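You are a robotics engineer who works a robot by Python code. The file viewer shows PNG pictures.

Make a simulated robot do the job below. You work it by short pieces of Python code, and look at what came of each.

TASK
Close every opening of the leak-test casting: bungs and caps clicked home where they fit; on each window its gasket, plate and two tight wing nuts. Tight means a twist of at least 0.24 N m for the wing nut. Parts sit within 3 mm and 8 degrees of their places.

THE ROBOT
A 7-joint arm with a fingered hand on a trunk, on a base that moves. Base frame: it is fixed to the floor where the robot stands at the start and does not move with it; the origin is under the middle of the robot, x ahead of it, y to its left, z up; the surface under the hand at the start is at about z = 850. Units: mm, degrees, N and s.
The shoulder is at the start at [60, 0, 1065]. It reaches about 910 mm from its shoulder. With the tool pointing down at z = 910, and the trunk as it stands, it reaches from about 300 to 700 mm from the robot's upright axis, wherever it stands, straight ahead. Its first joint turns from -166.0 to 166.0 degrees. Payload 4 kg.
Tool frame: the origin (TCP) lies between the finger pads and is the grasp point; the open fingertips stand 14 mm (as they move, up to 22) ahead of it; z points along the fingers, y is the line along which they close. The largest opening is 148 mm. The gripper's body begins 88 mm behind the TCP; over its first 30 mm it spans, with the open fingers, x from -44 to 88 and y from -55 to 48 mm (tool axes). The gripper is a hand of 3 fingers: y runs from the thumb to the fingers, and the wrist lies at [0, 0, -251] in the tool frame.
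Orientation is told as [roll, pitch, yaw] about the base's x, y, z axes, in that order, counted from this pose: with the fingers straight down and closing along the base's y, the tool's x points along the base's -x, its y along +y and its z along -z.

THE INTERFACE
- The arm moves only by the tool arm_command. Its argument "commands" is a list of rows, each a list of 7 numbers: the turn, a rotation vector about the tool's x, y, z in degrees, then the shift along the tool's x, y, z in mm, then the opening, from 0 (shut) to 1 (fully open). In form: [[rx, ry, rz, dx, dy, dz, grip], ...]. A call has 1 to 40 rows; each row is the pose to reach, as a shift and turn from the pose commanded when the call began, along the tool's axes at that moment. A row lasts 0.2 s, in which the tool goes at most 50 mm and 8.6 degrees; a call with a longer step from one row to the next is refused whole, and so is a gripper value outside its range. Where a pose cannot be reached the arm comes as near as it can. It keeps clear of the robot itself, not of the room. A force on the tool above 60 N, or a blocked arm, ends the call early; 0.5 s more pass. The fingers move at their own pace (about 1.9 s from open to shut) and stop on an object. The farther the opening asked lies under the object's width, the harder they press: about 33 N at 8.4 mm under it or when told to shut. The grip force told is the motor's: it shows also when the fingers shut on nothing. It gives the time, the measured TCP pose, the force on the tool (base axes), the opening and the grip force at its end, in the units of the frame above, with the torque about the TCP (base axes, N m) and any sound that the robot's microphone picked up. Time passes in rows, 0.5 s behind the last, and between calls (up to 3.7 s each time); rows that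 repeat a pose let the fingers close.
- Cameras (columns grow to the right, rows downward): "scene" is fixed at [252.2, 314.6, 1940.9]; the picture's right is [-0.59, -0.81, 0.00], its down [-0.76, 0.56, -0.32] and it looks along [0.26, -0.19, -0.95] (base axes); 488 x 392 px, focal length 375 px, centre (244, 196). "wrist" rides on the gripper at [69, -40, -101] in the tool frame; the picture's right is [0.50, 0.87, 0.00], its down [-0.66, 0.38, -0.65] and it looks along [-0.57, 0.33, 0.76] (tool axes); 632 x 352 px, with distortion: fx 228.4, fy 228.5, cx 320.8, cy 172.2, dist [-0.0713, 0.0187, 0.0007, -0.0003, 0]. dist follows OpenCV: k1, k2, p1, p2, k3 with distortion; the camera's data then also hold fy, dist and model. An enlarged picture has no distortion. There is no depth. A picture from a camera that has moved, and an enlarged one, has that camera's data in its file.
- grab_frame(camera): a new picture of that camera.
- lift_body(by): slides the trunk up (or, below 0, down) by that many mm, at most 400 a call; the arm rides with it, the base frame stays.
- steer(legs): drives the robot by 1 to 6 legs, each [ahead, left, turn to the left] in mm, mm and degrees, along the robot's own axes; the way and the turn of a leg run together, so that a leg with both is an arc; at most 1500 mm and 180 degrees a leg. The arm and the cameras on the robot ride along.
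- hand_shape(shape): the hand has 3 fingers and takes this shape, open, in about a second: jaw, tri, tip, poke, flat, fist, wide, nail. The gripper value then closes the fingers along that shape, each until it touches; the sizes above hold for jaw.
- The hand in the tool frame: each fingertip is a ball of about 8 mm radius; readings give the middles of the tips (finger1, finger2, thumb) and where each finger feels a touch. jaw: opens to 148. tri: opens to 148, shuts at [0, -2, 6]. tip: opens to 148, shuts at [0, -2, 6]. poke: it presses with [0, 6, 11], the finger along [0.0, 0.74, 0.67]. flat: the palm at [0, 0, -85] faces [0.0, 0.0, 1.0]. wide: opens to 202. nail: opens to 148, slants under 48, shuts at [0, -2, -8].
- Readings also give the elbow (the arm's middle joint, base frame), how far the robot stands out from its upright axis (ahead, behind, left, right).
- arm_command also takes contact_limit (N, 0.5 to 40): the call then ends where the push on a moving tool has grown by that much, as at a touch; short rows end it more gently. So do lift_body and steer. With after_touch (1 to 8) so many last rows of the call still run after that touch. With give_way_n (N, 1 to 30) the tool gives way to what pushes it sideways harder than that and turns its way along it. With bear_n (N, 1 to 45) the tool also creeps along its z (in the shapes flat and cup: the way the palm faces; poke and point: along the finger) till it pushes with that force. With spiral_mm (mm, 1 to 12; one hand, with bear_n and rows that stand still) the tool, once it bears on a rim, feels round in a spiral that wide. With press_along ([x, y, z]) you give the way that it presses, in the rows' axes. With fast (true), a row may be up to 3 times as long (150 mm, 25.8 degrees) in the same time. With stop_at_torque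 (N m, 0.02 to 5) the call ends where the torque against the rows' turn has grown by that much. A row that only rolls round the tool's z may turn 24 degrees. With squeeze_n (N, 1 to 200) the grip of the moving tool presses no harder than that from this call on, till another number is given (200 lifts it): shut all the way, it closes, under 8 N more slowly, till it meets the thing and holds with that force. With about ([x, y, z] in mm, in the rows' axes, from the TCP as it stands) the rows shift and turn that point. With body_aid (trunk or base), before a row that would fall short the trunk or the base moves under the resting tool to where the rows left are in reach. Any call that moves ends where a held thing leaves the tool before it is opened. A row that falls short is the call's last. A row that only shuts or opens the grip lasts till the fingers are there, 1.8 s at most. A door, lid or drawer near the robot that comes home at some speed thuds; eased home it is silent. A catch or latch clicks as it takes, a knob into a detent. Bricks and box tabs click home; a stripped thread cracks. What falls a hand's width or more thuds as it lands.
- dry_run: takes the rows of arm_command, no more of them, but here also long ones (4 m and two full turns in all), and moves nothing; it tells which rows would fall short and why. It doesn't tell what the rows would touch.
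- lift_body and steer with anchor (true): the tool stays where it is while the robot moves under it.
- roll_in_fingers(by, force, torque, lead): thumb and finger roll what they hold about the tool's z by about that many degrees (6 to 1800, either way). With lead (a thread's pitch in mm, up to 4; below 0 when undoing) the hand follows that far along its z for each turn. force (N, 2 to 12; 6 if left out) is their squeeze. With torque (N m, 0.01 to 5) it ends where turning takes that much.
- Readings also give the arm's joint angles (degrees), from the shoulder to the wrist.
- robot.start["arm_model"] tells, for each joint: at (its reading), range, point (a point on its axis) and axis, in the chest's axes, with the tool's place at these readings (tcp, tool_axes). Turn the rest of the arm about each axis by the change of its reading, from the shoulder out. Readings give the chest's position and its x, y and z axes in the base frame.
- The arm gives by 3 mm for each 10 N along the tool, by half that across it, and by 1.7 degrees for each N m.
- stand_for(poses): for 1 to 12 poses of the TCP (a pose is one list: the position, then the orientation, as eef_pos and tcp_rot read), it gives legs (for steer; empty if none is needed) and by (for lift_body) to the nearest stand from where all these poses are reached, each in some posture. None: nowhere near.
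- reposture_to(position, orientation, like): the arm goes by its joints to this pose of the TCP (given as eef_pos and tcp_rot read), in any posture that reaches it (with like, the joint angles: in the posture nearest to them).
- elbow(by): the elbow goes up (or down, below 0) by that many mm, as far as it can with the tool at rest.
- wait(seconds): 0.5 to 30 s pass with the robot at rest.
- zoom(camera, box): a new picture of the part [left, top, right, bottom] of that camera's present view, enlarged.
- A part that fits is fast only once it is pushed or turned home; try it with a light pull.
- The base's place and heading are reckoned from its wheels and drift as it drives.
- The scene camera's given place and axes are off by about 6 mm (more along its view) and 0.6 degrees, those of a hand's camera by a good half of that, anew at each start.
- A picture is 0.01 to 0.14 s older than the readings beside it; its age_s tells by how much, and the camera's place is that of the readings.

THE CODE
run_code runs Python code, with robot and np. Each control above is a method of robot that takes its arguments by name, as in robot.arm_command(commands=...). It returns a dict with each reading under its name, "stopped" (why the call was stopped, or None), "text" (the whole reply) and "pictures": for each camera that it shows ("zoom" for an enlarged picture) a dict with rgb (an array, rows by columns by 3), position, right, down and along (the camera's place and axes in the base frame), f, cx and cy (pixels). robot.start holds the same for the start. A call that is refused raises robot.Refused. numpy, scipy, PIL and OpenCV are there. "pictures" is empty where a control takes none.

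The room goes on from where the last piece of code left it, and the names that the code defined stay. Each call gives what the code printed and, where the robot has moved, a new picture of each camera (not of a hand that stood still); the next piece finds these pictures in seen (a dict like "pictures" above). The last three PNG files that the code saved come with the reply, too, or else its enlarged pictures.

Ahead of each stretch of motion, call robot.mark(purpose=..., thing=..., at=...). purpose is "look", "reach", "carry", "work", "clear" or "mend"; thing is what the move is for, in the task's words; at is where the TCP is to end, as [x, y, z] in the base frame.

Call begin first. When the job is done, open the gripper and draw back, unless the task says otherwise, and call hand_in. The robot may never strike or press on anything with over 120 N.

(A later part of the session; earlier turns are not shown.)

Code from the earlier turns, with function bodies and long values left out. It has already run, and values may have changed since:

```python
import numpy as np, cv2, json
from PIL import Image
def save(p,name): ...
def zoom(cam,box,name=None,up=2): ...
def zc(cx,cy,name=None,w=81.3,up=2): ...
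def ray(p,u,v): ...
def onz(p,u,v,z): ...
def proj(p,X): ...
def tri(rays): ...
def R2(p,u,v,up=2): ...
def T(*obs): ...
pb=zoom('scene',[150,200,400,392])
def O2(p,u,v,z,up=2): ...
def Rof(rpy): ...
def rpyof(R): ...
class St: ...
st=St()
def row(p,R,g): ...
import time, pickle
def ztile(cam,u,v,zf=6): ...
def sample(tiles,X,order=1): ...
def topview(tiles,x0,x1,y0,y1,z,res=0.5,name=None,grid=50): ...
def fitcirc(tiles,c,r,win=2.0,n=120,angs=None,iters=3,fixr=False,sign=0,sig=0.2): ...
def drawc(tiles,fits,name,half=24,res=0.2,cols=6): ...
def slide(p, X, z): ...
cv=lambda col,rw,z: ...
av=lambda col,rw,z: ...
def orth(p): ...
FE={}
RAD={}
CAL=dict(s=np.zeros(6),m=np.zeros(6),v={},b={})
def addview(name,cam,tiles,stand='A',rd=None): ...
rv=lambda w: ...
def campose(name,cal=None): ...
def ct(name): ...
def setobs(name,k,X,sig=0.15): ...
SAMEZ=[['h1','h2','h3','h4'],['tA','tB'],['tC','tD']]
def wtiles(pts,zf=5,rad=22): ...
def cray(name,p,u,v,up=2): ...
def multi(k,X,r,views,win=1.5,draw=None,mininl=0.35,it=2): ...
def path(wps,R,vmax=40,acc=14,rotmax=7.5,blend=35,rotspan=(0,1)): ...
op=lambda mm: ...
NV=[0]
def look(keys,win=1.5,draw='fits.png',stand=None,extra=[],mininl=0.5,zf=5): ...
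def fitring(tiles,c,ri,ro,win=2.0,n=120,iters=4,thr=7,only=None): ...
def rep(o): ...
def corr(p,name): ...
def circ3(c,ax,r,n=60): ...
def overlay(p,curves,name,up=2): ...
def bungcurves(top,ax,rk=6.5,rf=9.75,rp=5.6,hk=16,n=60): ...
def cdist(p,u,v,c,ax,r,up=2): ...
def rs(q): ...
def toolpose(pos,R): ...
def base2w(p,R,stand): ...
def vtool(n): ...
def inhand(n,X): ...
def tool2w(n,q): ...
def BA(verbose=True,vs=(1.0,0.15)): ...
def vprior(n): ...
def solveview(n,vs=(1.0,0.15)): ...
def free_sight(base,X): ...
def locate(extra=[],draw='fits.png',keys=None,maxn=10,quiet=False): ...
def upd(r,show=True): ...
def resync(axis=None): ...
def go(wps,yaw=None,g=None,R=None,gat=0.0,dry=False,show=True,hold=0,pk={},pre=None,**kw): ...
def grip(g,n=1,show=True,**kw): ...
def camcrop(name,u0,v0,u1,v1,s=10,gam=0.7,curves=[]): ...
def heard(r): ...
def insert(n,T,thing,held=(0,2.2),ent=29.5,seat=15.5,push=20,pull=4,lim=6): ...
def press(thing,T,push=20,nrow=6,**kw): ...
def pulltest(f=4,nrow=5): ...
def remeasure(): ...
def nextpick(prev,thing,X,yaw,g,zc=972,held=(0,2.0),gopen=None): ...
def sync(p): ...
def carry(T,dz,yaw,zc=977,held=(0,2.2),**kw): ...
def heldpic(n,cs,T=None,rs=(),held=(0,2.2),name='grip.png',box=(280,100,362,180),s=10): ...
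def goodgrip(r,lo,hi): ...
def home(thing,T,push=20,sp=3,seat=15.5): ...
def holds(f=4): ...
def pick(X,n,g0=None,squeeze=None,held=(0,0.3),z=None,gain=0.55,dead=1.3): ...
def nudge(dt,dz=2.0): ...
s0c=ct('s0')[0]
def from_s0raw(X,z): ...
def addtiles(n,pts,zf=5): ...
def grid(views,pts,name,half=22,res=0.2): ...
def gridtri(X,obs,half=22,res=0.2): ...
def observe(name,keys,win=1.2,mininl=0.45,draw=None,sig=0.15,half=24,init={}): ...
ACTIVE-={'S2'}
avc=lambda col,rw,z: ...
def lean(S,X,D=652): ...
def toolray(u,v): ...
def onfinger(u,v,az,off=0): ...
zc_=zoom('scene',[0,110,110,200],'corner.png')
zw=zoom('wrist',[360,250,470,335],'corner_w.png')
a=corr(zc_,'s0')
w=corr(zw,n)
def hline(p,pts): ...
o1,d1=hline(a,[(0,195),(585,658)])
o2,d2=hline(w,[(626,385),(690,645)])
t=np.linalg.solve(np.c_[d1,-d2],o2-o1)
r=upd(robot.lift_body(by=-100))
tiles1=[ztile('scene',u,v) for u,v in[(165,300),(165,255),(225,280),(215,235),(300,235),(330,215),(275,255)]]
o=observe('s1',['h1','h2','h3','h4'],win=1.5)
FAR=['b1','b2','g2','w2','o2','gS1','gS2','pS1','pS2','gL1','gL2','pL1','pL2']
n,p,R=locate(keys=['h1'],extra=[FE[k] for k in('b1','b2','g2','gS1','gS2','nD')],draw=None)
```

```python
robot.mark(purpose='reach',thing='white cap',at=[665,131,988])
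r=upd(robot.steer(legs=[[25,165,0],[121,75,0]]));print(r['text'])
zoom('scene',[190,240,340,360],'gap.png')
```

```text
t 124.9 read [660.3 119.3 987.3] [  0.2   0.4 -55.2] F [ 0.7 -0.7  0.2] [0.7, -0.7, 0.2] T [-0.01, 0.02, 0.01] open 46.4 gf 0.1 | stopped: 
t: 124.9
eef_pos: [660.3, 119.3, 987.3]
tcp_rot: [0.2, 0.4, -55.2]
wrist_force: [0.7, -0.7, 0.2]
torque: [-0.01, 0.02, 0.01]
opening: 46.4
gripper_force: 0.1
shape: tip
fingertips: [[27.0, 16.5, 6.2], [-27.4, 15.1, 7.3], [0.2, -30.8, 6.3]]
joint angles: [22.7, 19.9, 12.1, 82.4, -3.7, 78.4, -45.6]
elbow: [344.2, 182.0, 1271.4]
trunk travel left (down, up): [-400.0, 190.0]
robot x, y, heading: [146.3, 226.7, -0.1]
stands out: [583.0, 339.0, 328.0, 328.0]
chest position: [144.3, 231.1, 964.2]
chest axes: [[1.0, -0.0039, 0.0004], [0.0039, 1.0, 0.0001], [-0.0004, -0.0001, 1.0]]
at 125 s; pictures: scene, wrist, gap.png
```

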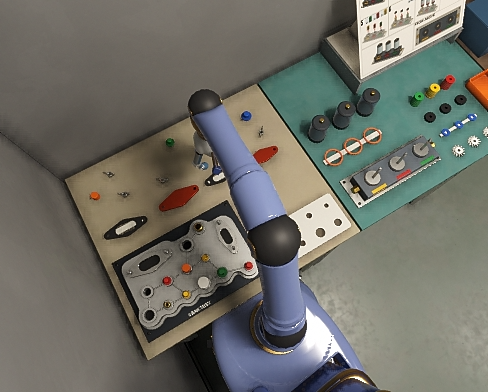

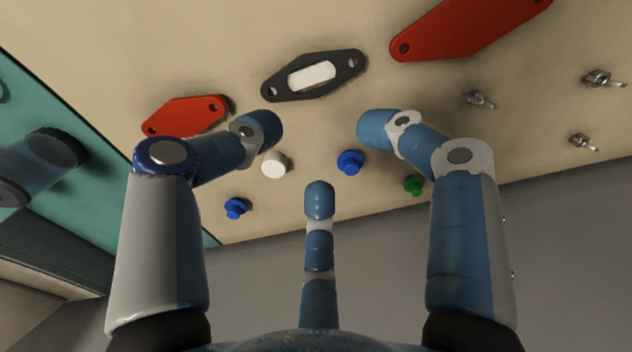

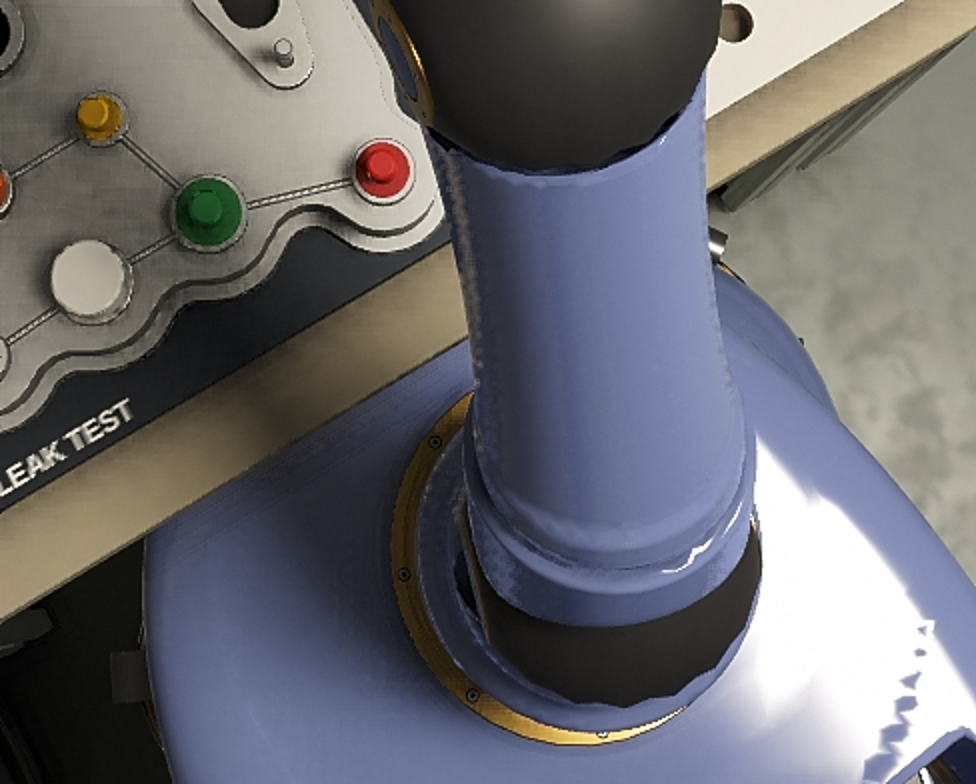

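```python
# last view from the first stand: far parts
o=observe('w23',['b1','b2','g2','gS1','gS2'],win=2,mininl=0.5);rep(o)
st.stand='B';CAL['b']['B']=np.zeros(6)
upd(st.last,False)
ks=['b1','b2','g2','w2','gS1','gS2','pS1','pS2','pL2']
NV[0]+=1;n='w%d'%NV[0]
addview(n,'wrist',wtiles([FE[k] for k in ks]+[FE[k] for k in('nA','nB','nC')],5,rad=26),'B',rd={k:v for k,v in st.last.items() if k!='pictures'})
grid([n],{k:FE[k] for k in ks[:5]},'a.png',half=28);grid([n],{k:FE[k] for k in ks[5:]+['nC']},'b.png',half=28)
```

```text
b1 0.77 [1.47 1.07] 0 16.97
   b2 0.76 [1.31 1.58] 0 16.99
   g2 0.75 [1.52 1.87] 0 14.03
   gS1 X 0.89 [0.94 0.48] 0 4.56
   gS2 0.69 [0.47 0.53] 0 4.68
at 125 s; pictures: a.png, b.png
```

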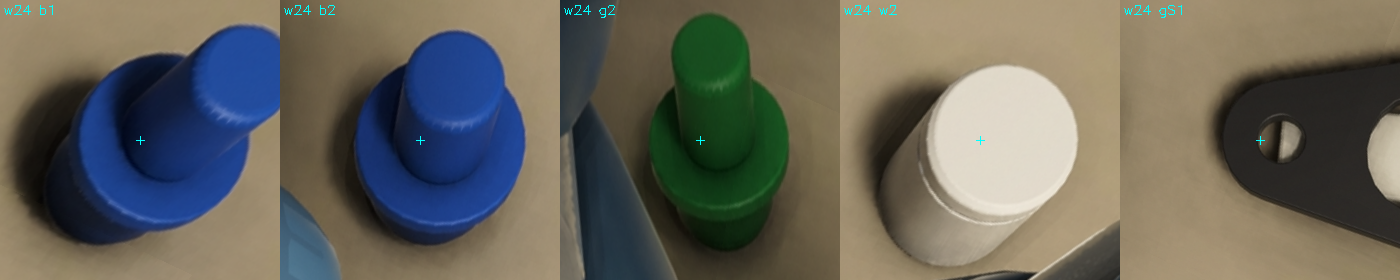

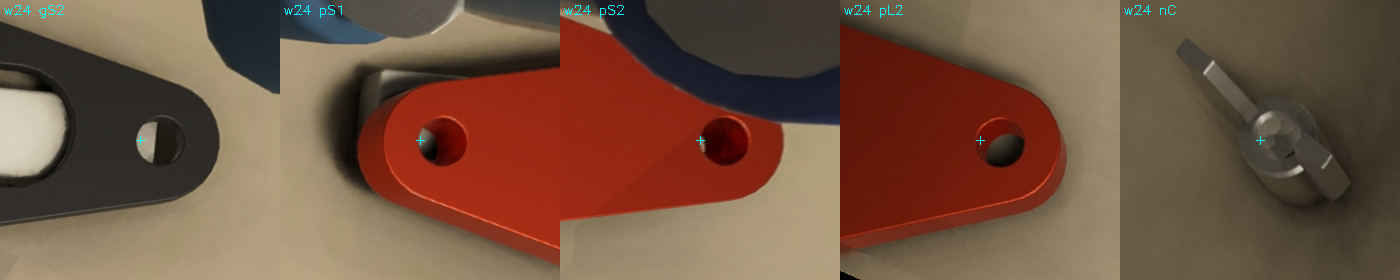

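```python
CAL['b']['B']=np.array([0,4.2,0,0,0,0.]);CAL['v'][n]=vprior(n)
for k in FAR:
    if k[0] in 'gp' and len(k)==3: RAD[k]=4.75
SAMEZ+=[['gS1','gS2'],['pS1','pS2'],['gL1','gL2'],['pL1','pL2'],['b1','b2']]
observe('w23',['gS1'],win=1.5)
o=observe(n,ks,win=2,mininl=0.5,draw='fits.png');rep(o)
t0=time.time();sg=BA();print(time.time()-t0)
for k in FAR: print(k,FE[k],sg[k])
upd(st.last);p,R=vtool(n);print(p,rpyof(R))
st.p=p.copy();st.R=R.copy()
def leanR(X,a,yaw):
    S=np.array([205.,235.]);d=np.array(X[:2])-S;d/=np.linalg.norm(d);axis=np.array([d[1],-d[0],0])
    return rv(axis*a)@Rof([0,0,yaw])
def reach(X,R):
    t=robot.dry_run(commands=[row(X,R,st.g)])['text'].split('\n')[0];return t[:150]
def wd(X,R): return np.linalg.norm(np.array(X)-251*R[:,2]-[204.3,235.3,964.2])
for k,dz in dict(b1=15,g2=15,o2=-2,nA=5).items():
    for a in(0,4,8,12):
        X=FE[k]+[0,0,dz];Rr=leanR(X,a,-50);print(k,a,round(wd(X,Rr)),reach(X,Rr))
```

```text
b1 0.80 [-1.43  0.76] 0 16.91
   b2 0.72 [-1.63  1.1 ] 0 16.92
   g2 0.76 [-1.49  1.3 ] 0 13.93
   w2 0.86 [-1.54  0.98] 0 15.05
   gS1 0.60 [-0.64  1.68] 0 4.35
   gS2 0.80 [-1.61  1.17] 0 4.85
   pS1 0.97 [-1.77  0.96] 0 4.83
   pS2 0.88 [-1.75  0.73] 0 4.77
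   pL2 0.96 [-1.83  1.1 ] 0 4.8
scene [ 3.26 -2.03 -4.84 -0.06 -0.44  0.09] mount [ 1.03  2.02  0.84 -0.25 -0.23 -0.17] +- [0.43 1.63 1.87 0.08 0.06 0.06] base {'B': array([ 1.52,  3.03,  0.05,  0.01, -0.01, -0.  ])}
  w23 5 rms 0.06 worst gS1 0.08 [-1.38 -0.86  0.02  0.08  0.1   0.02]
  w24 9 rms 0.26 worst gS1 0.78 [-1.08  0.9  -0.15  0.05  0.03 -0.06]
9.251699924468994
b1 [776.78 -73.52 866.7 ] [1.06 0.95 2.65]
b2 [768.71 113.18 866.7 ] [0.99 0.8  2.65]
g2 [843.39 178.79 866.63] [1.19 0.85 2.71]
w2 [732.78  24.49 873.06] [1.04 0.89 2.75]
o2 [826.3  458.61 872.2 ] [14.14  3.72 26.25]
gS1 [659.18 157.02 864.92] [0.8  0.68 2.6 ]
gS2 [650.89  73.34 864.93] [0.79 0.7  2.6 ]
pS1 [637.16  10.71 869.8 ] [0.81 0.76 2.65]
pS2 [627.04 -72.58 869.8 ] [0.83 0.84 2.65]
gL1 [694.41 487.8  865.01] [ 8.09  3.32 19.57]
gL2 [675.28 379.7  865.01] [ 7.74  1.43 19.57]
pL1 [672.97 312.49 869.25] [0.92 0.7  2.79]
pL2 [665.95 202.69 869.25] [0.87 0.67 2.79]
t 124.9 read [661.81 122.31 987.33] [  0.21   0.41 -55.2 ] F [ 0.7 -0.7  0.2] [0.7, -0.7, 0.2] T [-0.01, 0.02, 0.01] open 46.4 gf 0.1 | stopped: 
[663.02 121.47 987.61] [  0.24   0.36 -55.15]
b1 0 672 would fall short: row 1 (row 1: the arm is stretched; short by 10.0 mm and 0.0 degrees; the last pose is in reach with the trunk moved by 50.0 mm; wit
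b1 4 655 every row is in reach
b1 8 638 every row is in reach
b1 12 620 every row is in reach
g2 0 663 every row is in reach
g2 4 646 every row is in reach
g2 8 629 every row is in reach
g2 12 612 every row is in reach
o2 0 679 would fall short: row 1 (row 1: the arm is stretched; short by 23.0 mm and 0.0 degrees; the last pose is in reach with the trunk moved by 100.0 mm; wi
o2 4 662 every row is in reach
o2 8 645 every row is in reach
o2 12 627 every row is in reach
nA 0 695 would fall short: row 1 (row 1: the arm is stretched; short by 47.0 mm and 1.0 degrees; no clear posture reaches the last pose from here; it does with
nA 4 678 would fall short: row 1 (row 1: the arm is stretched; short by 21.0 mm and 0.0 degrees; the last pose is in reach with the trunk moved by 100.0 mm; wi
nA 8 660 every row is in reach
nA 12 643 every row is in reach
at 125 s; pictures: scene, wrist, fits.png
```

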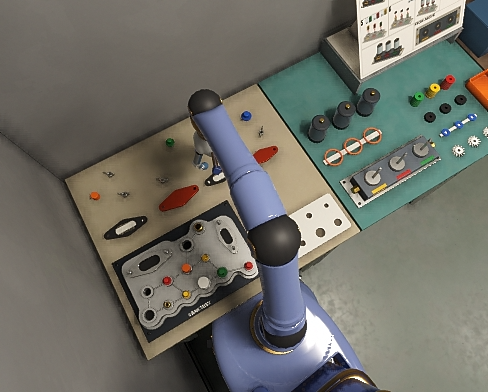

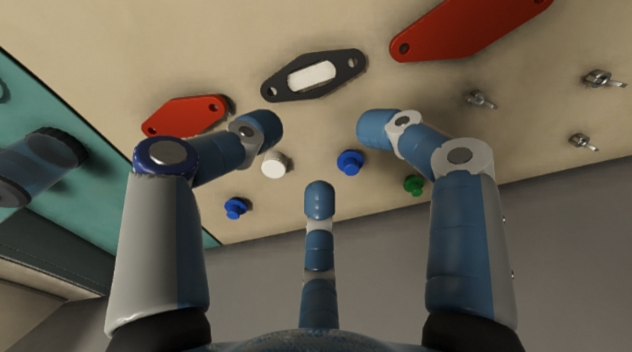

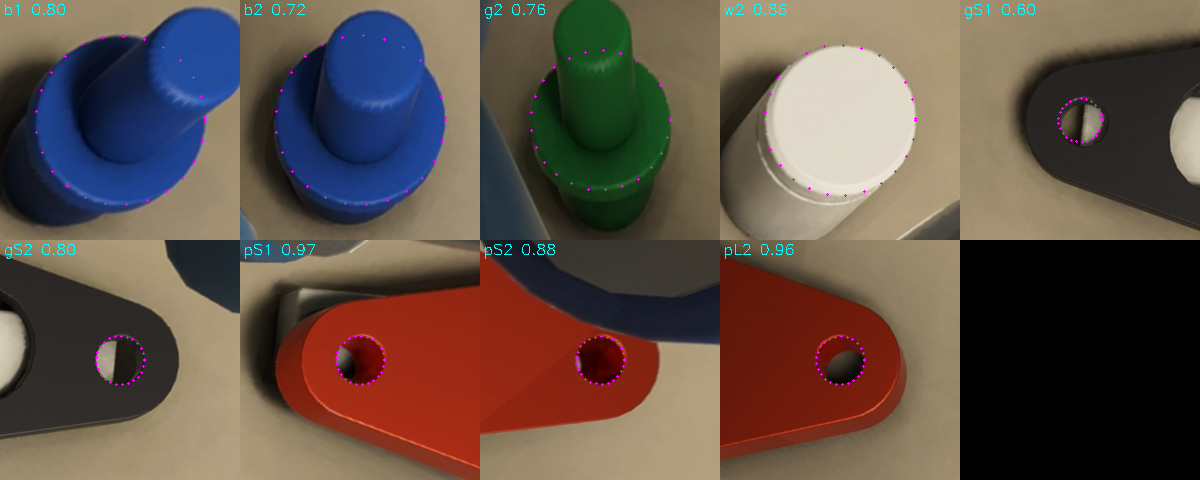

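```python
for k in('tA','tB','tC'): FE[k]=slide(ct('s0')[0],FE[k],FE['tD'][2])
def placed(k,kind):
    kk='k'+k
    if kind=='bung': FE[kk]=FE[k]+[0,0,2.5];RAD[kk]=dict(Y=9.77,R=11.77,G=14.0,B=16.9)[k[0]]
    else: FE[kk]=FE[k]+[0,0,2.9];RAD[kk]=dict(S=11.08,L=15.08)[k[0]]
    ACTIVE.discard(k);return kk
PL=[placed(k,'bung') for k in('Y2','R1','R2','Y1','G2')]+[placed(k,'cap') for k in('L2','S2')]
rep(observe('s1',PL,win=1.2,mininl=0.55))
for vn in('w21','w22'): rep(observe(vn,[k for k in PL if k!='kS2'],win=2,mininl=0.6))
ACTIVE=set(PL+['B1','B2','G1','S1','L1','tA','tB','tC','tD','h3','h4','b1','b2','g2','o2','gS2','pS1','pS2','pL1','pL2'])
sg=BA()
for k in PL: print(k,FE[k]-FE[k[1:]],sg[k])
X=FE['w2'].copy();Q=np.array([X[0],X[1],869.5])
robot.mark(purpose='reach',thing='white cap',at=[float(v) for v in Q])
r=go([[Q[0],Q[1],935],Q],yaw=-70,g=op(46),pk=dict(blend=35))
n,p,R=locate(extra=[X],draw=None)
f=fitcirc(ct(n),X,15.1,win=2);print(f,'cap in hand',inhand(n,f['c']),inhand(n,X))
```

```text
kY2 0.61 [0.06 0.6 ] 0 9.6
   kR1 1.00 [-0.13  0.04] 0 11.58
   kR2 1.00 [0.15 0.25] 0 11.52
   kY1 0.76 [ 0.02 -0.07] 0 9.51
   kG2 1.00 [-0.13  0.07] 0 14.06
   kL2 0.82 [0.22 0.11] 0 15.03
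   kS2 0.79 [0.38 0.03] 0 11.04
   kY2 X 0.53 [0.5  0.32] 0 9.47
   kR1 X 0.42 [ 0.32 -0.85] 0 12.38
   kY1 X 0.51 [0.82 0.56] 0 10.32
   kG2 0.60 [-0.36  0.35] 0 14.15
   kL2 0.66 [-0.27 -0.26] 0 14.97
   kY2 X 0.46 [0.42 1.22] 0 10.42
   kR1 X 0.54 [-0.6 -0.8] 0 11.96
   kY1 0.63 [0.42 0.07] 0 9.45
   kG2 X 0.57 [-0.3   0.58] 0 14.18
   kL2 0.68 [ 0.19 -0.36] 0 15.09
scene [ 3.13 -2.06 -4.83 -0.06 -0.44  0.09] mount [ 1.03  2.06  0.81 -0.24 -0.23 -0.17] +- [0.43 1.61 1.85 0.08 0.06 0.06] base {'B': array([ 1.52,  3.03,  0.05,  0.01, -0.01, -0.  ])}
  w23 5 rms 0.06 worst gS1 0.08 [-1.38 -0.87  0.02  0.08  0.1   0.02]
  w24 9 rms 0.26 worst gS1 0.78 [-1.08  0.9  -0.15  0.05  0.03 -0.06]
kY2 [0.07 0.6  2.44] [ 6.02  0.74 29.39]
kR1 [-0.11  0.05  2.41] [ 6.25  2.93 29.21]
kR2 [0.15 0.25 2.44] [ 3.53  2.92 29.66]
kY1 [-0.16 -0.21  4.02] [0.66 0.57 3.55]
kG2 [-0.11  0.05  2.14] [0.48 0.48 2.61]
kL2 [-0.12  0.06  4.52] [0.54 0.49 2.79]
kS2 [0.37 0.02 2.92] [ 6.25  1.3  29.33]
t 126.9 read [731.22  26.53 869.42] [ -0.19   0.11 -70.1 ] F [-0.6 -0.9  0.9] [-0.6, -0.9, 0.9] T [0.04, 0.01, -0.02] open 46.4 gf 0.0 | stopped: 
w25 located [732.64  25.44 870.31] [ -0.14   0.05 -70.08] cmd [732.79  24.49 869.5 ] from ['pS1', 'b2', 'pS2', 'b1'] worst 0.08
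{'c': array([732.88,  24.51, 873.11]), 'r': np.float64(15.00808226985594), 'inl': np.float64(0.8333333333333334), 'rms': 0.07618967084543832} cap in hand [-0.96 -0.1  -2.8 ] [-0.94 -0.2  -2.8 ]
at 127 s; pictures: scene, wrist, 439_zoom.png, 440_zoom.png, 441_zoom.png
```

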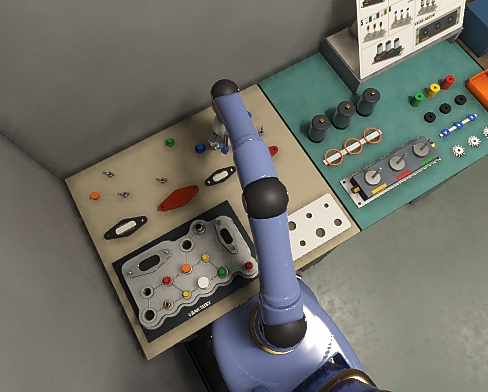

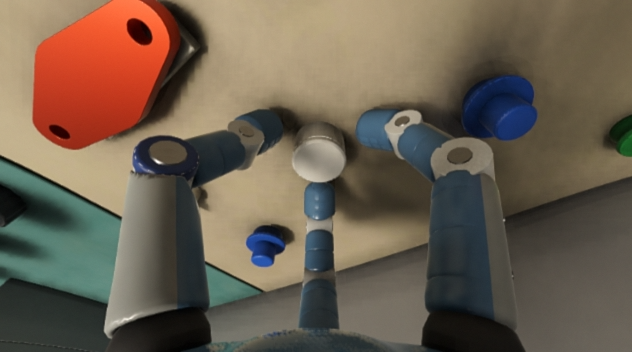

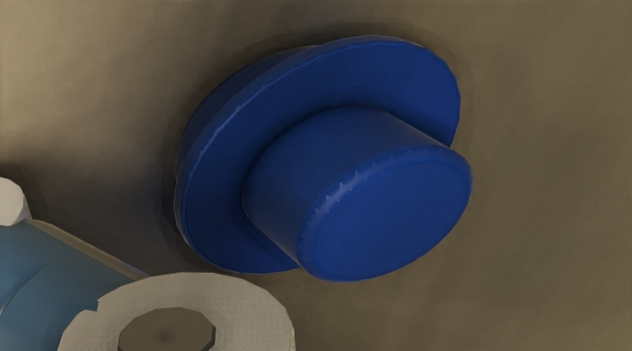

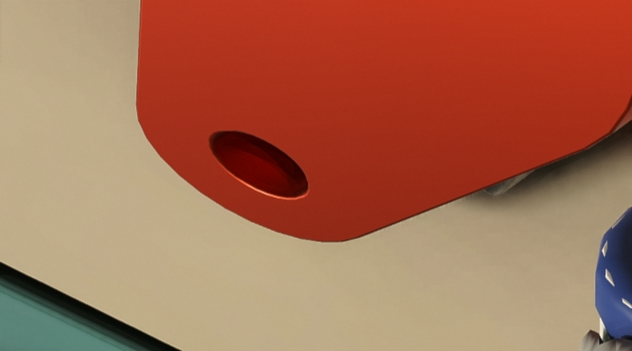

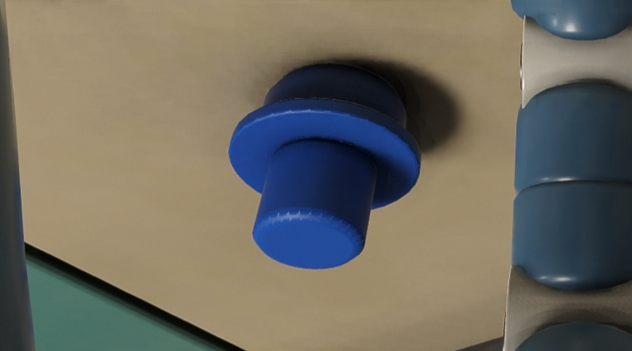

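```python
st.p=st.p+0.5*(p-st.p)
r=grip(0)
T_=FE['L1'];ACTIVE-={'L1'}
if goodgrip(r,23,33):
    robot.mark(purpose='carry',thing='white cap',at=[float(T_[0]),float(T_[1]),float(T_[2])])
    r=carry(T_,22.5,-70,held=(0,0.6),zc=968)
    n,p,R=locate(extra=[st.p-[0,0,5],st.p-[0,0,25]],draw='fits.png')
    print('spigot in hand',inhand(n,T_))
    f=fitcirc(ct(n),tool2w(n,[0,0,-3.5]),15.1,win=2.5);print(f,inhand(n,f['c']))
    heldpic(n,[(-3.5,15.1),(17,15.1)],T_,[8.7,11],held=(0,0.6),box=(270,95,372,195),s=8)
```

```text
t 128.5 read [731.42  26.53 869.62] [ -0.19   0.11 -70.1 ] F [ 0.21 -0.14  0.  ] [-0.1, -0.4, 0.7] T [0.0, 0.03, 0.01] open 25.2 gf 33.0 | stopped: 
    {'touch': [[12.9, 8.6, 4.9], [-12.1, 7.2, 4.9], [1.6, -14.1, 4.3]]}
grip ok [[16.0, 11.0, 5.4], [-15.3, 10.6, 5.1], [0.0, -17.7, 4.5]]
t 131.5 read [545.51 263.52 938.55] [ -0.19   0.11 -70.1 ] F [-0.1 -0.1 -1.1] [-0.1, -0.1, -1.1] T [0.02, -0.05, -0.02] open 25.1 gf 32.9 | stopped: 
    {'touch': [[13.4, 7.6, 5.3], [-11.5, 8.2, 4.5], [0.6, -14.0, 5.4]]}
w26 located [547.13 263.1  938.67] [ -0.15  -0.08 -70.11] cmd [546.04 262.86 939.29] from ['B2', 'tD', 'pL2', 'h4', 'h3', 'gS2', 'pS1'] worst 0.29
spigot in hand [ 0.17 -0.45 21.88]
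{'c': array([547.36, 263.9 , 942.17]), 'r': np.float64(15.282795986166255), 'inl': np.float64(0.6833333333333333), 'rms': 0.12339245427655361} [ 0.67  0.48 -3.5 ]
at 132 s; pictures: scene, wrist, fits.png, grip.png
```

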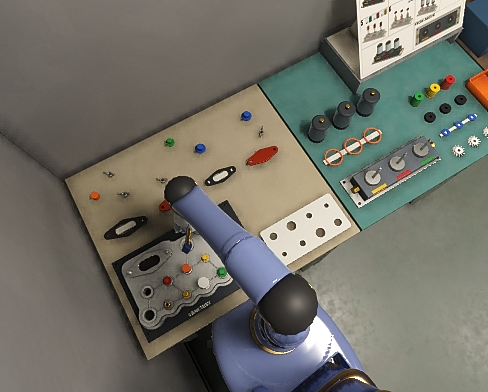

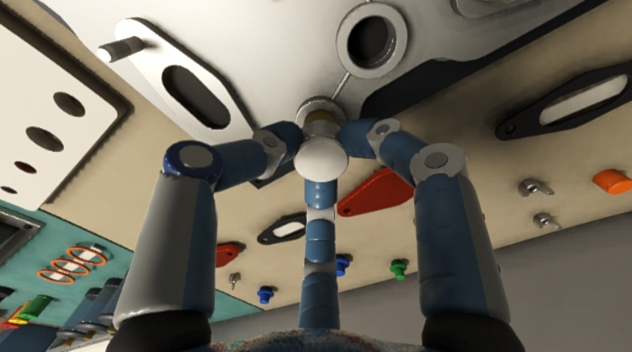

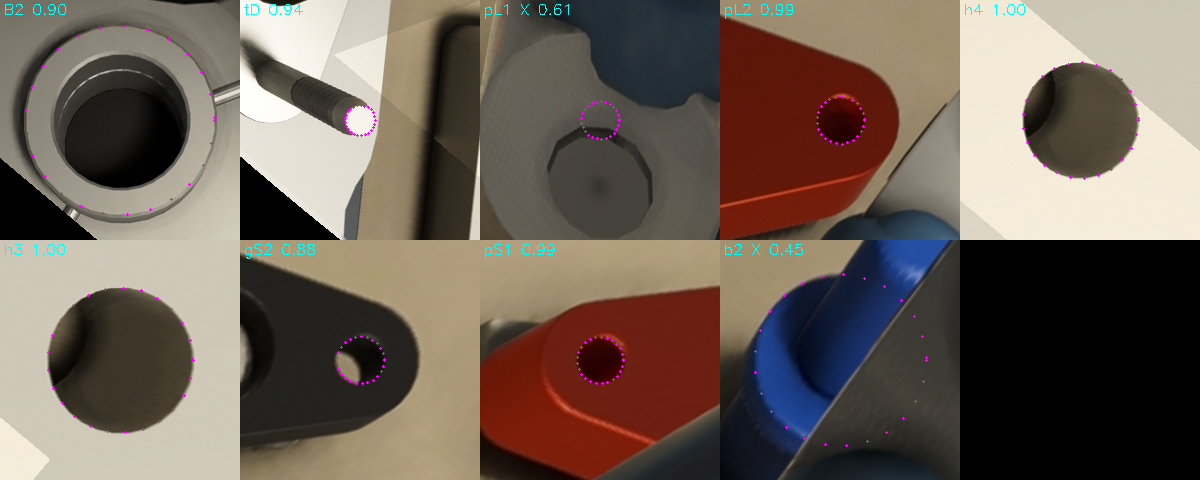

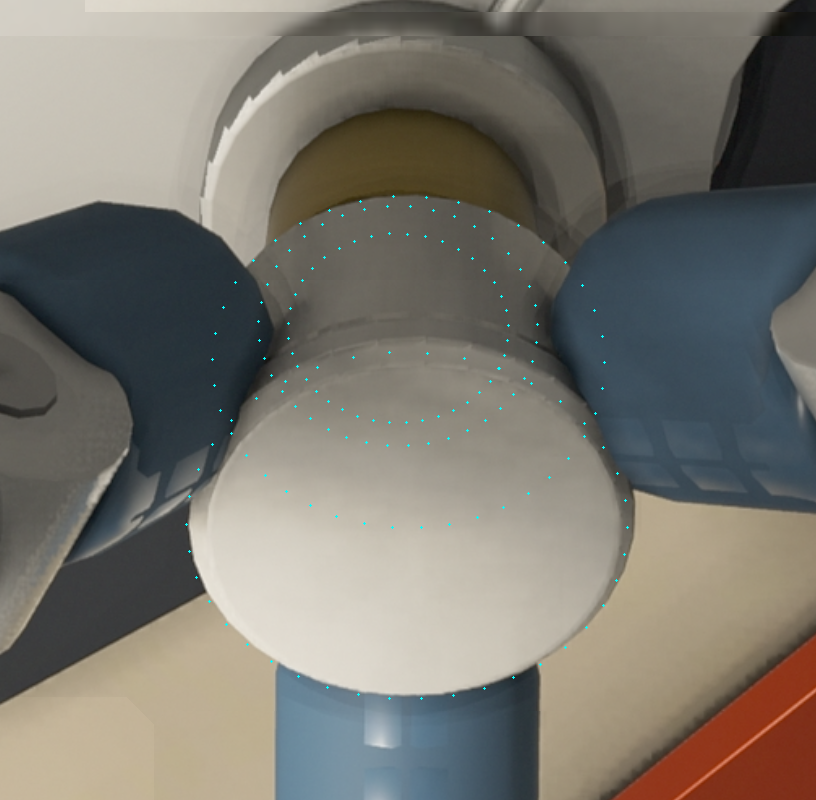

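```python
addtiles(n,[FE[k] for k in('gL1','gL2','nA','nB','o2','tC','tB')])
rep(observe(n,['gL1','gL2','o2'],win=1.5,mininl=0.55,draw='fits.png'))
for k,r_ in dict(b2=9,b1=9,g2=7.6).items(): multi(k+' knob',FE[k]+[0,0,15.5],r_,['s0','w24','w23'],win=1.5)
r=home('white cap',T_,seat=0)
if heard(r): print(holds())
```

```text
gL2 0.86 [-0.37  0.03] 0 4.68
   o2 X 0.43 [0.91 0.89] 0 11.65
b2 knob [768.76 113.21 881.19] r 9.32 [0.1  0.18 0.09] {'s0': (9.34, 0.59), 'w24': (9.28, 0.72), 'w23': (9.35, 0.51)}
b1 knob [776.83 -73.41 881.3 ] r 9.26 [0.07 0.02 0.07] {'s0': (9.23, 0.65), 'w24': (9.27, 0.67), 'w23': (9.28, 0.59)}
g2 knob [843.56 178.84 881.05] r 7.32 [0.14 0.02 0.14] {'s0': (7.21, 0.67), 'w24': (7.14, 0.77), 'w23': (7.62, 0.43)}
t 139.8 read [546.72 260.83 915.75] [ -0.09   0.41 -69.8 ] F [ 0.54 -0.93  5.11] [-2.5, 1.0, 2.8] T [0.0, 0.05, 0.0] open 26.7 gf 32.7 | stopped: stopped in row 4: it sank and bears again, or is held from two sides; the commanded pose is now the measured o
    {'touch': [[13.6, 7.0, 3.9], [-11.0, 6.6, 3.3], [0.4, -15.1, 4.1]], 'the tool went since the first touch': [0.3, -1.1, -1.3], 'heard': 'snap'}
over the rim -1.0
t 141.1 read [547.72 261.83 919.75] [ -0.09   0.41 -69.9 ] F [-1.67 -0.63 -1.1 ] [-0.6, 0.0, -0.6] T [-0.02, -0.02, 0.02] open 26.3 gf 32.8 | stopped: 
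    {'touch': [[13.8, 8.2, 4.0], [-9.9, 6.7, 4.1], [0.7, -15.1, 4.7]], 'heard': 'pop'}
pull: rose 4.0 force -0.6
False
at 141 s; pictures: scene, wrist, fits.png
```

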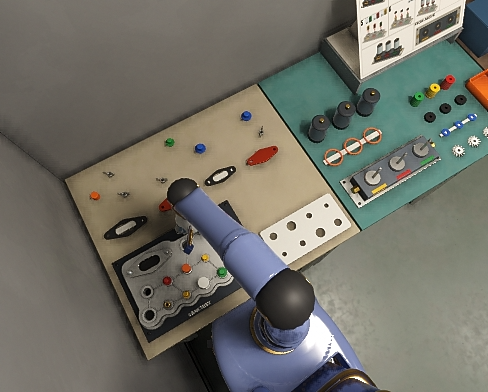

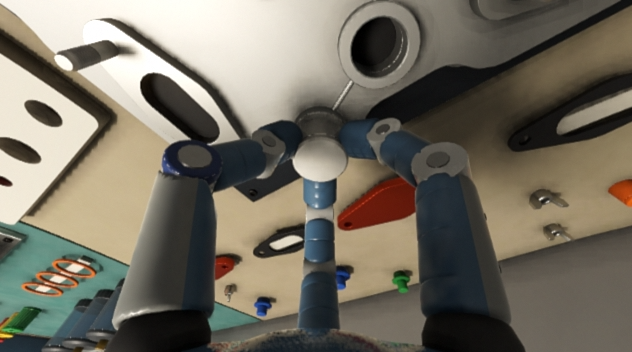

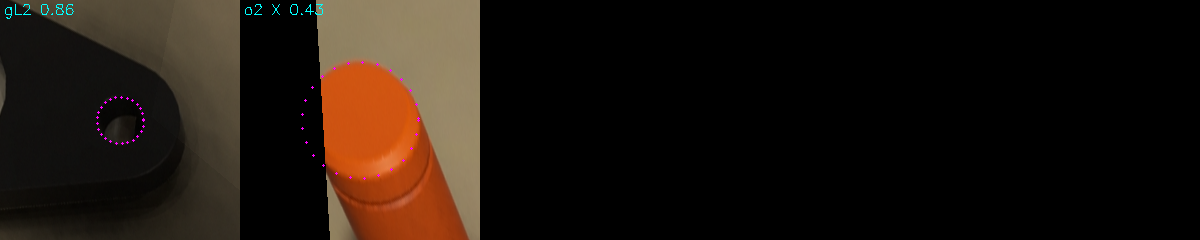

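```python
remeasure();print(st.p,rpyof(st.R))
robot.mark(purpose='mend',thing='white cap',at=[float(T_[0]),float(T_[1]),939])
Q=T_-Rof([0,0,-70])@np.array([0.8,0,0])
r=go([[st.p[0],st.p[1],930],[Q[0],Q[1],939]],yaw=-70,pk=dict(blend=5))
n,p,R=locate(extra=[st.p-[0,0,5],st.p-[0,0,25]],draw=None)
print('spigot in hand',inhand(n,T_))
f=fitcirc(ct(n),tool2w(n,[0,0,-3.5]),15.1,win=2.5);print(f,inhand(n,f['c']))
heldpic(n,[(-3.5,15.1),(17,15.1)],T_,[8.7,11],held=(0.8,0),box=(270,95,372,195),s=8)
```

```text
[547.65 261.8  919.57] [ -0.04   0.36 -69.97]
t 142.1 read [545.51 263.72 938.95] [  0.01   0.41 -69.9 ] F [-0.1 -0.7 -0.4] [-0.1, -0.7, -0.4] T [-0.01, -0.02, -0.02] open 26.3 gf 33.1 | stopped: 
    {'touch': [[14.8, 7.8, 4.0], [-11.3, 7.3, 5.4], [0.4, -14.7, 5.0]]}
w27 located [547.13 263.7  938.44] [ -0.01   0.23 -70.02] cmd [546.87 262.31 939.  ] from ['B2', 'tD', 'pL2', 'h4', 'h3', 'gS2', 'pS1', 'pL1', 'b2'] worst 0.94
spigot in hand [-0.51 -0.71 21.65]
{'c': array([546.87, 264.33, 941.94]), 'r': np.float64(15.31038513935588), 'inl': np.float64(0.7083333333333334), 'rms': 0.06599422686983239} [ 0.7  -0.03 -3.5 ]
at 142 s; pictures: scene, wrist, grip.png
```

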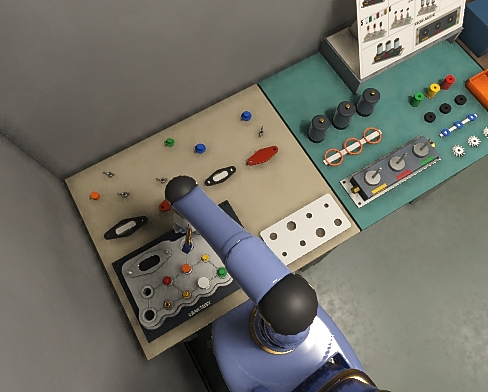

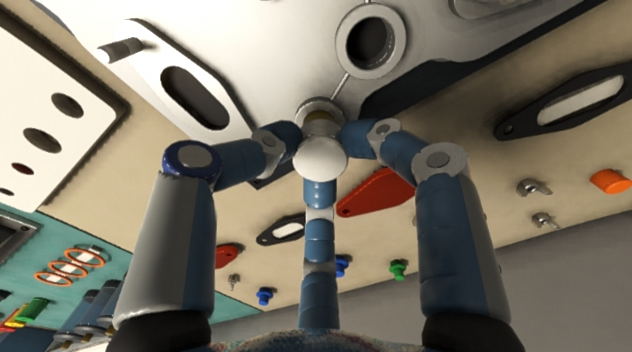

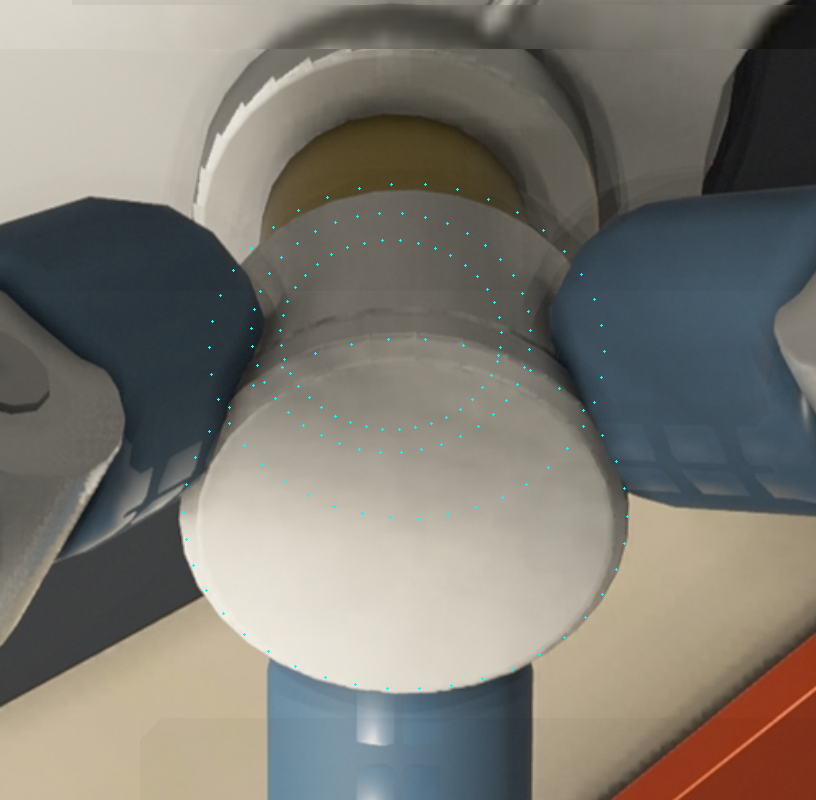

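```python
r=home('white cap',T_,seat=0,push=26)
if heard(r): print(holds())
```

```text
t 145.7 read [547.52 260.23 916.05] [ -0.69   0.71 -69.8 ] F [ 0.68 -0.98  6.15] [-0.8, -1.2, 4.9] T [0.05, 0.04, 0.01] open 26.5 gf 33.1 | stopped: stopped in row 4: it sank and bears again, or is held from two sides; the commanded pose is now the measured o
    {'touch': [[14.0, 7.6, 4.0], [-11.1, 6.5, 3.3], [0.7, -14.9, 4.8]], 'the tool went since the first touch': [1.0, -2.4, -15.5], 'heard': 'snap'}
over the rim -1.2
t 147.0 read [547.32 260.13 916.45] [ -0.59   0.71 -69.8 ] F [-0.06 -0.44 -4.55] [0.4, -0.9, -3.5] T [0.03, 0.02, -0.01] open 26.3 gf 33.2 | stopped: 
    {'touch': [[14.1, 6.9, 4.5], [-10.8, 8.4, 4.2], [1.1, -14.6, 4.5]]}
pull: rose 0.4 force -3.5
True
at 147 s; pictures: scene, wrist
```

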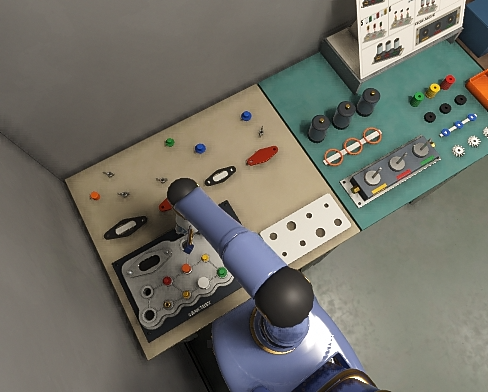

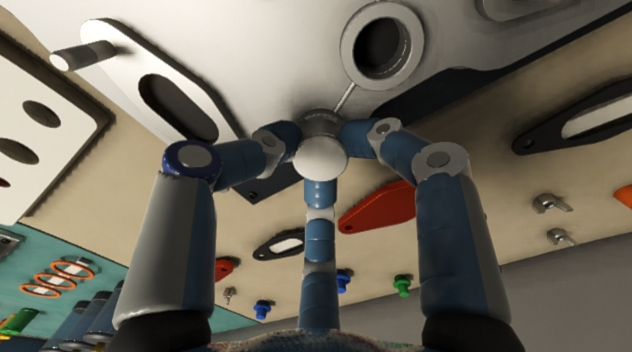

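```python
SH=np.array([205.8,234.1,964.2])
def wd(X,R): return np.linalg.norm(np.array(X)-251*R[:,2]-SH)
def inward(X): d=SH-np.array(X);d[2]=0;return d/np.linalg.norm(d)
def farpick(prev,thing,X,R,g,gopen,zc=968,dry=False):
    Q=np.array(X,float);Q[:2]-=(R@np.array([0,0.3,6.]))[:2];u=inward(Q)
    wps=[[st.p[0],st.p[1],zc],Q+u*70+[0,0,zc-8-Q[2]],Q+u*8+[0,0,42],Q]
    pk=dict(blend=40,rotspan=(0.08,0.8))
    print('wrist distance',round(max(wd(a,b) for a,b,_ in path(wps,R,**pk))),go(wps,R=R,g=g,dry=True,pk=pk)[0].split('\n')[0])
    if dry: return
    robot.mark(purpose='clear',thing=prev,at=[float(st.p[0]),float(st.p[1]),zc])
    grip(gopen,show=False)
    robot.mark(purpose='reach',thing=thing,at=[float(v) for v in Q])
    return go(wps,R=R,g=g,gat=0.2,pk=pk)
remeasure();st.p[2]+=1
ACTIVE.add(placed('L1','cap'));ACTIVE.discard('kL1')
X=FE['b1'].copy();ACTIVE-={'b1'};Rl=leanR(X,5.5,-58)
r=farpick('white cap','blue bung',X+[0,0,15.7],Rl,op(44),op(44))
n,p,R=locate(extra=[X],draw=None)
f=fitcirc(ct(n),X,16.9,win=2);print(f,'flange in hand',inhand(n,f['c']),inhand(n,X),'knob',inhand(n,X+[0,0,9.5]))
heldpic(n,[],X,[16.9],box=(260,100,382,200),s=6);print(st.last['chest position'],st.last['joint angles'])
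```

```text
wrist distance 648 every row is in reach
t 151.9 read [775.11 -73.57 882.91] [  3.01  -4.89 -58.  ] F [-0.1  0.2 -0.3] [-0.1, 0.2, -0.3] T [0.0, 0.02, 0.04] open 44.7 gf 0.0 | stopped: 
w28 located [775.38 -73.56 883.19] [  2.96  -4.95 -58.  ] cmd [776.03 -73.41 882.45] from [] worst 0.00
{'c': array([776.43, -73.28, 866.75]), 'r': np.float64(16.864325096518325), 'inl': np.float64(0.7666666666666667), 'rms': 0.06413546930370218} flange in hand [ 1.1   0.19 16.44] [ 0.71  0.36 16.48] knob [-0.11  0.85  7.03]
[144.5, 231.1, 964.2] [29.1, 54.9, 2.7, 40.8, -2.2, 78.7, -59.6]
at 152 s; pictures: scene, wrist, grip.png
```

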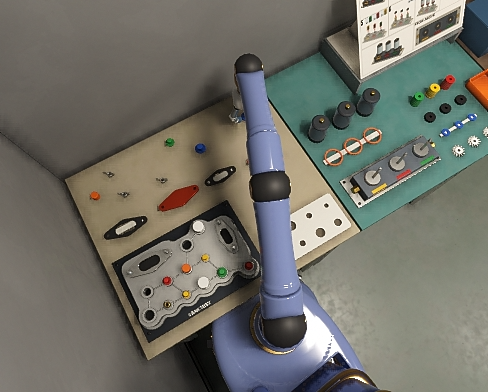

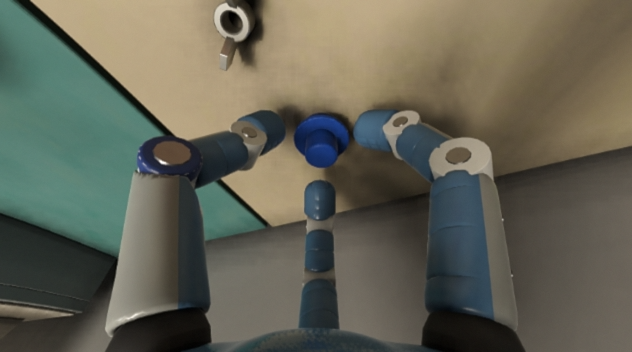

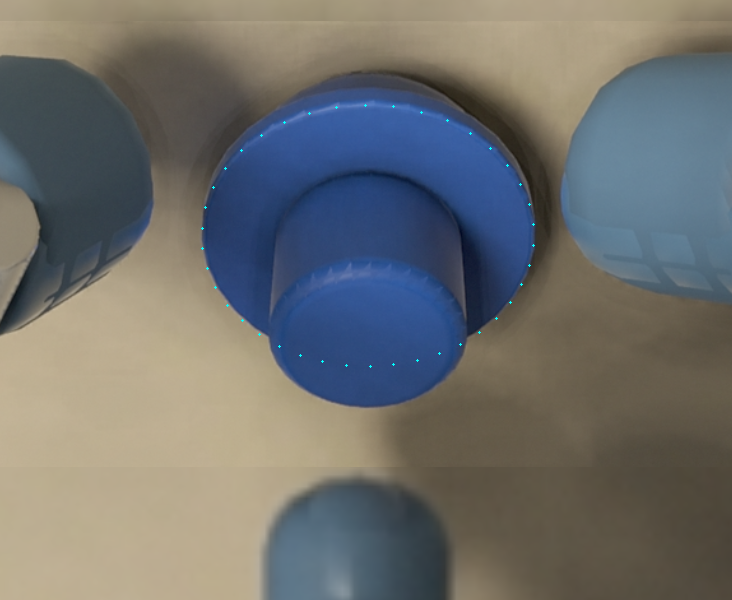

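```python
addtiles(n,[FE['nD']],4);nutview=n
st.p=st.p+0.5*(p-st.p)
d=np.array([0.2,0,-1.0])
r=robot.arm_command(commands=[row(st.p+d,st.R,op(40)),row(st.p+d,st.R,0)]);st.p=st.p+d;st.g=0;upd(r)
def farcarry(thing,T,below,R,zc=977,gap=4,held=(0,0.8),ax=None):
    """below: from the grip plane down to the part's lower end"""
    Q=np.array(T,float)+[0,0,below+gap]-R@np.array([held[0],held[1],6.]);u=inward(st.p)
    wps=[st.p+u*4+[0,0,24],st.p+u*55+[0,0,zc-st.p[2]],[Q[0],Q[1],zc],Q];pk=dict(blend=35,rotspan=(0.15,0.9))
    print('wrist distance',round(max(wd(a,b) for a,b,_ in path(wps,R,**pk))))
    robot.mark(purpose='carry',thing=thing,at=[float(v) for v in Q-[0,0,gap+13]])
    return go(wps,R=R,pk=pk)
T_=FE['B2'];ACTIVE-={'B2'}
if goodgrip(r,11,21):
    r=farcarry('blue bung',T_,24.5,Rl)
    n,p,R=locate(extra=[st.p-[0,0,5],st.p-[0,0,25]],draw=None)
    G=tool2w(n,[0,0.8,6]);print('grip centre - bore',G-T_)
    im=camcrop(n,270,95,372,195,s=8,curves=[circ3(T_,[0,0,1],14,40),circ3(G+[0,0,6],[0,0,1],8.3,40),circ3(G-[0,0,9.5],[0,0,1],16.9,40)]);Image.fromarray(im).save('grip.png')
```

```text
t 153.6 read [775.61 -74.47 881.91] [  3.01  -4.89 -58.  ] F [-0.1  0.1  0. ] [-0.1, 0.1, 0.0] T [0.0, 0.01, 0.0] open 13.8 gf 23.0 | stopped: 
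    {'touch': [[7.4, 5.3, 5.8], [-8.9, 4.7, 4.6], [0.2, -8.4, 6.7]]}
grip ok [[11.8, 7.4, 6.4], [-13.0, 8.3, 5.6], [0.4, -13.2, 5.7]]
wrist distance 647
t 157.5 read [526.01 318.92 938.06] [  2.81  -4.89 -58.1 ] F [ 0.   0.9 -1. ] [0.0, 0.9, -1.0] T [0.02, -0.02, -0.03] open 14.4 gf 22.8 | stopped: 
    {'touch': [[7.3, 4.2, 6.4], [-9.2, 6.5, 5.3], [0.9, -8.2, 4.6]]}
w29 located [527.37 318.31 937.96] [  2.83  -4.96 -58.1 ] cmd [525.16 317.35 937.21] from ['kS2', 'tB', 'tD', 'pL1', 'h4', 'pL2', 'kY2'] worst 0.27
grip centre - bore [ 2.22  0.94 29.25]
at 157 s; pictures: scene, wrist, grip.png
```

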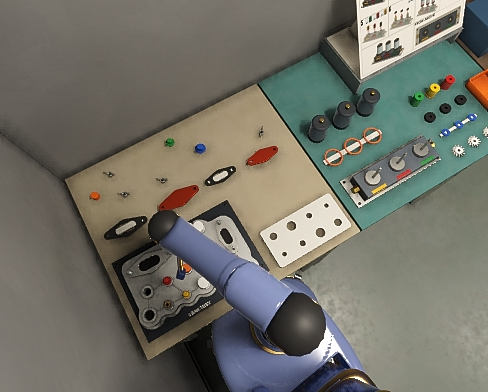

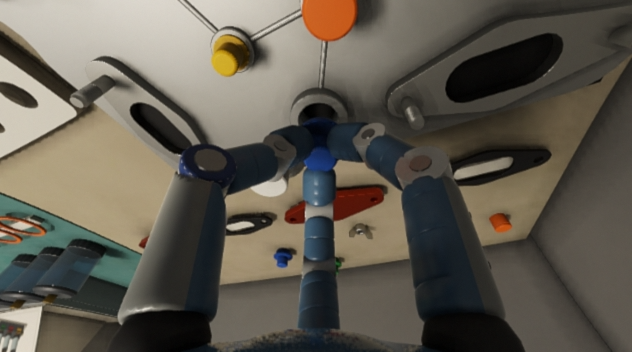

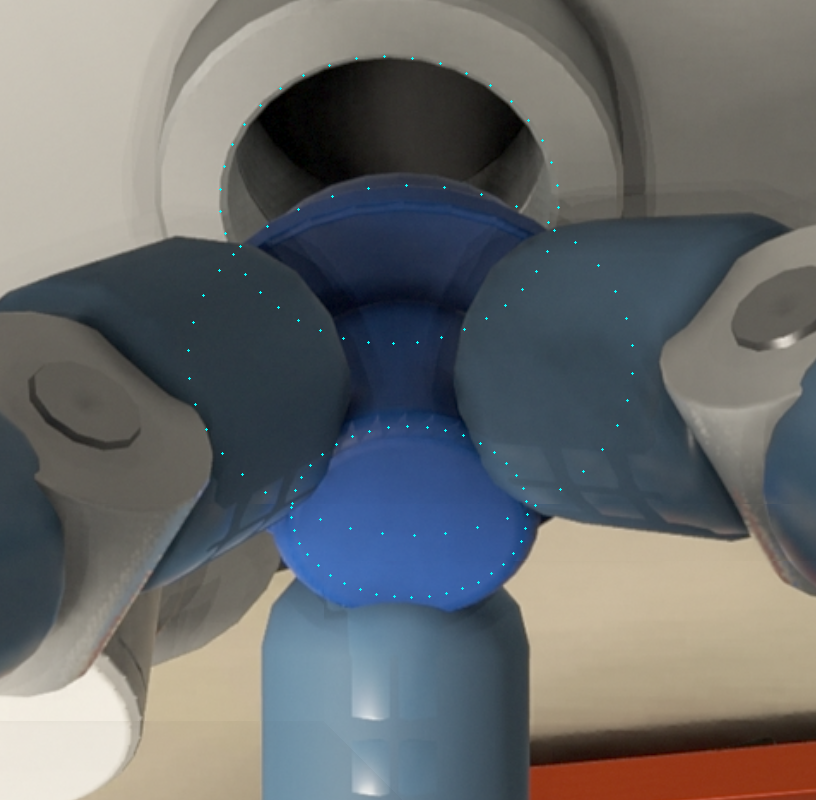

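```python
def nudgew(d):
    d=np.array(d,float);r=robot.arm_command(commands=[row(st.p+d,st.R,st.g)]);st.p=st.p+d;return upd(r,False)
def down(): return [float(v) for v in st.R.T@np.array([0,0,-1.])]
def home(thing,T,push=24,sp=3,seat=15.5):
    robot.mark(purpose='work',thing=thing,at=[float(T[0]),float(T[1]),float(T[2]+seat)])
    r=upd(robot.arm_command(commands=[[0,0,0,0,0,0,float(st.g)]]*4,bear_n=push,spiral_mm=sp,press_along=down()));remeasure()
    print('over the rim',round(st.p[2]-T[2],1));return r
def pulltest(f=4,nrow=5):
    z0=st.m[2];r=robot.arm_command(commands=[[0,0,0,0,0,0,float(st.g)]]*nrow,bear_n=f,press_along=[-v for v in down()]);upd(r);resync()
    print('pull: rose',round(st.m[2]-z0,1),'force',st.F[2],r['wrist_force'][2]);return r
def holds(f=4):
    z0=st.m[2];r=pulltest(f);return st.F[2]<-2.5 and st.m[2]-z0<2.5 and not heard(r)
nudgew([-1.9,-0.5,-2.5])
r=home('blue bung',T_)
ok=bool(heard(r)) and holds();print(ok)
```

```text
t 162.2 read [523.32 319.33 918.75] [  2.01  -2.89 -57.7 ] F [-1.56  0.62  4.63] [-1.7, -1.9, 3.8] T [0.01, -0.01, -0.04] open 15.4 gf 32.3 | stopped: stopped in row 4: it sank and bears again, or is held from two sides; the commanded pose is now the measured o
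    {'touch': [[8.2, 5.7, 4.9], [-9.7, 6.7, 4.8], [0.2, -7.4, 5.2]], 'the tool went since the first touch': [0.0, -0.5, -1.0], 'heard': 'snap'}
over the rim 16.1
t 163.3 read [524.22 318.63 918.85] [  2.01  -2.79 -57.8 ] F [-0.11 -0.47 -4.05] [-0.9, -1.0, -4.0] T [0.02, 0.02, -0.01] open 14.4 gf 32.3 | stopped: 
    {'touch': [[7.5, 5.1, 5.1], [-8.4, 6.6, 4.6], [-0.9, -8.5, 5.3]]}
pull: rose 0.1 force -4.05 -4.0
True
at 163 s; pictures: scene, wrist
```

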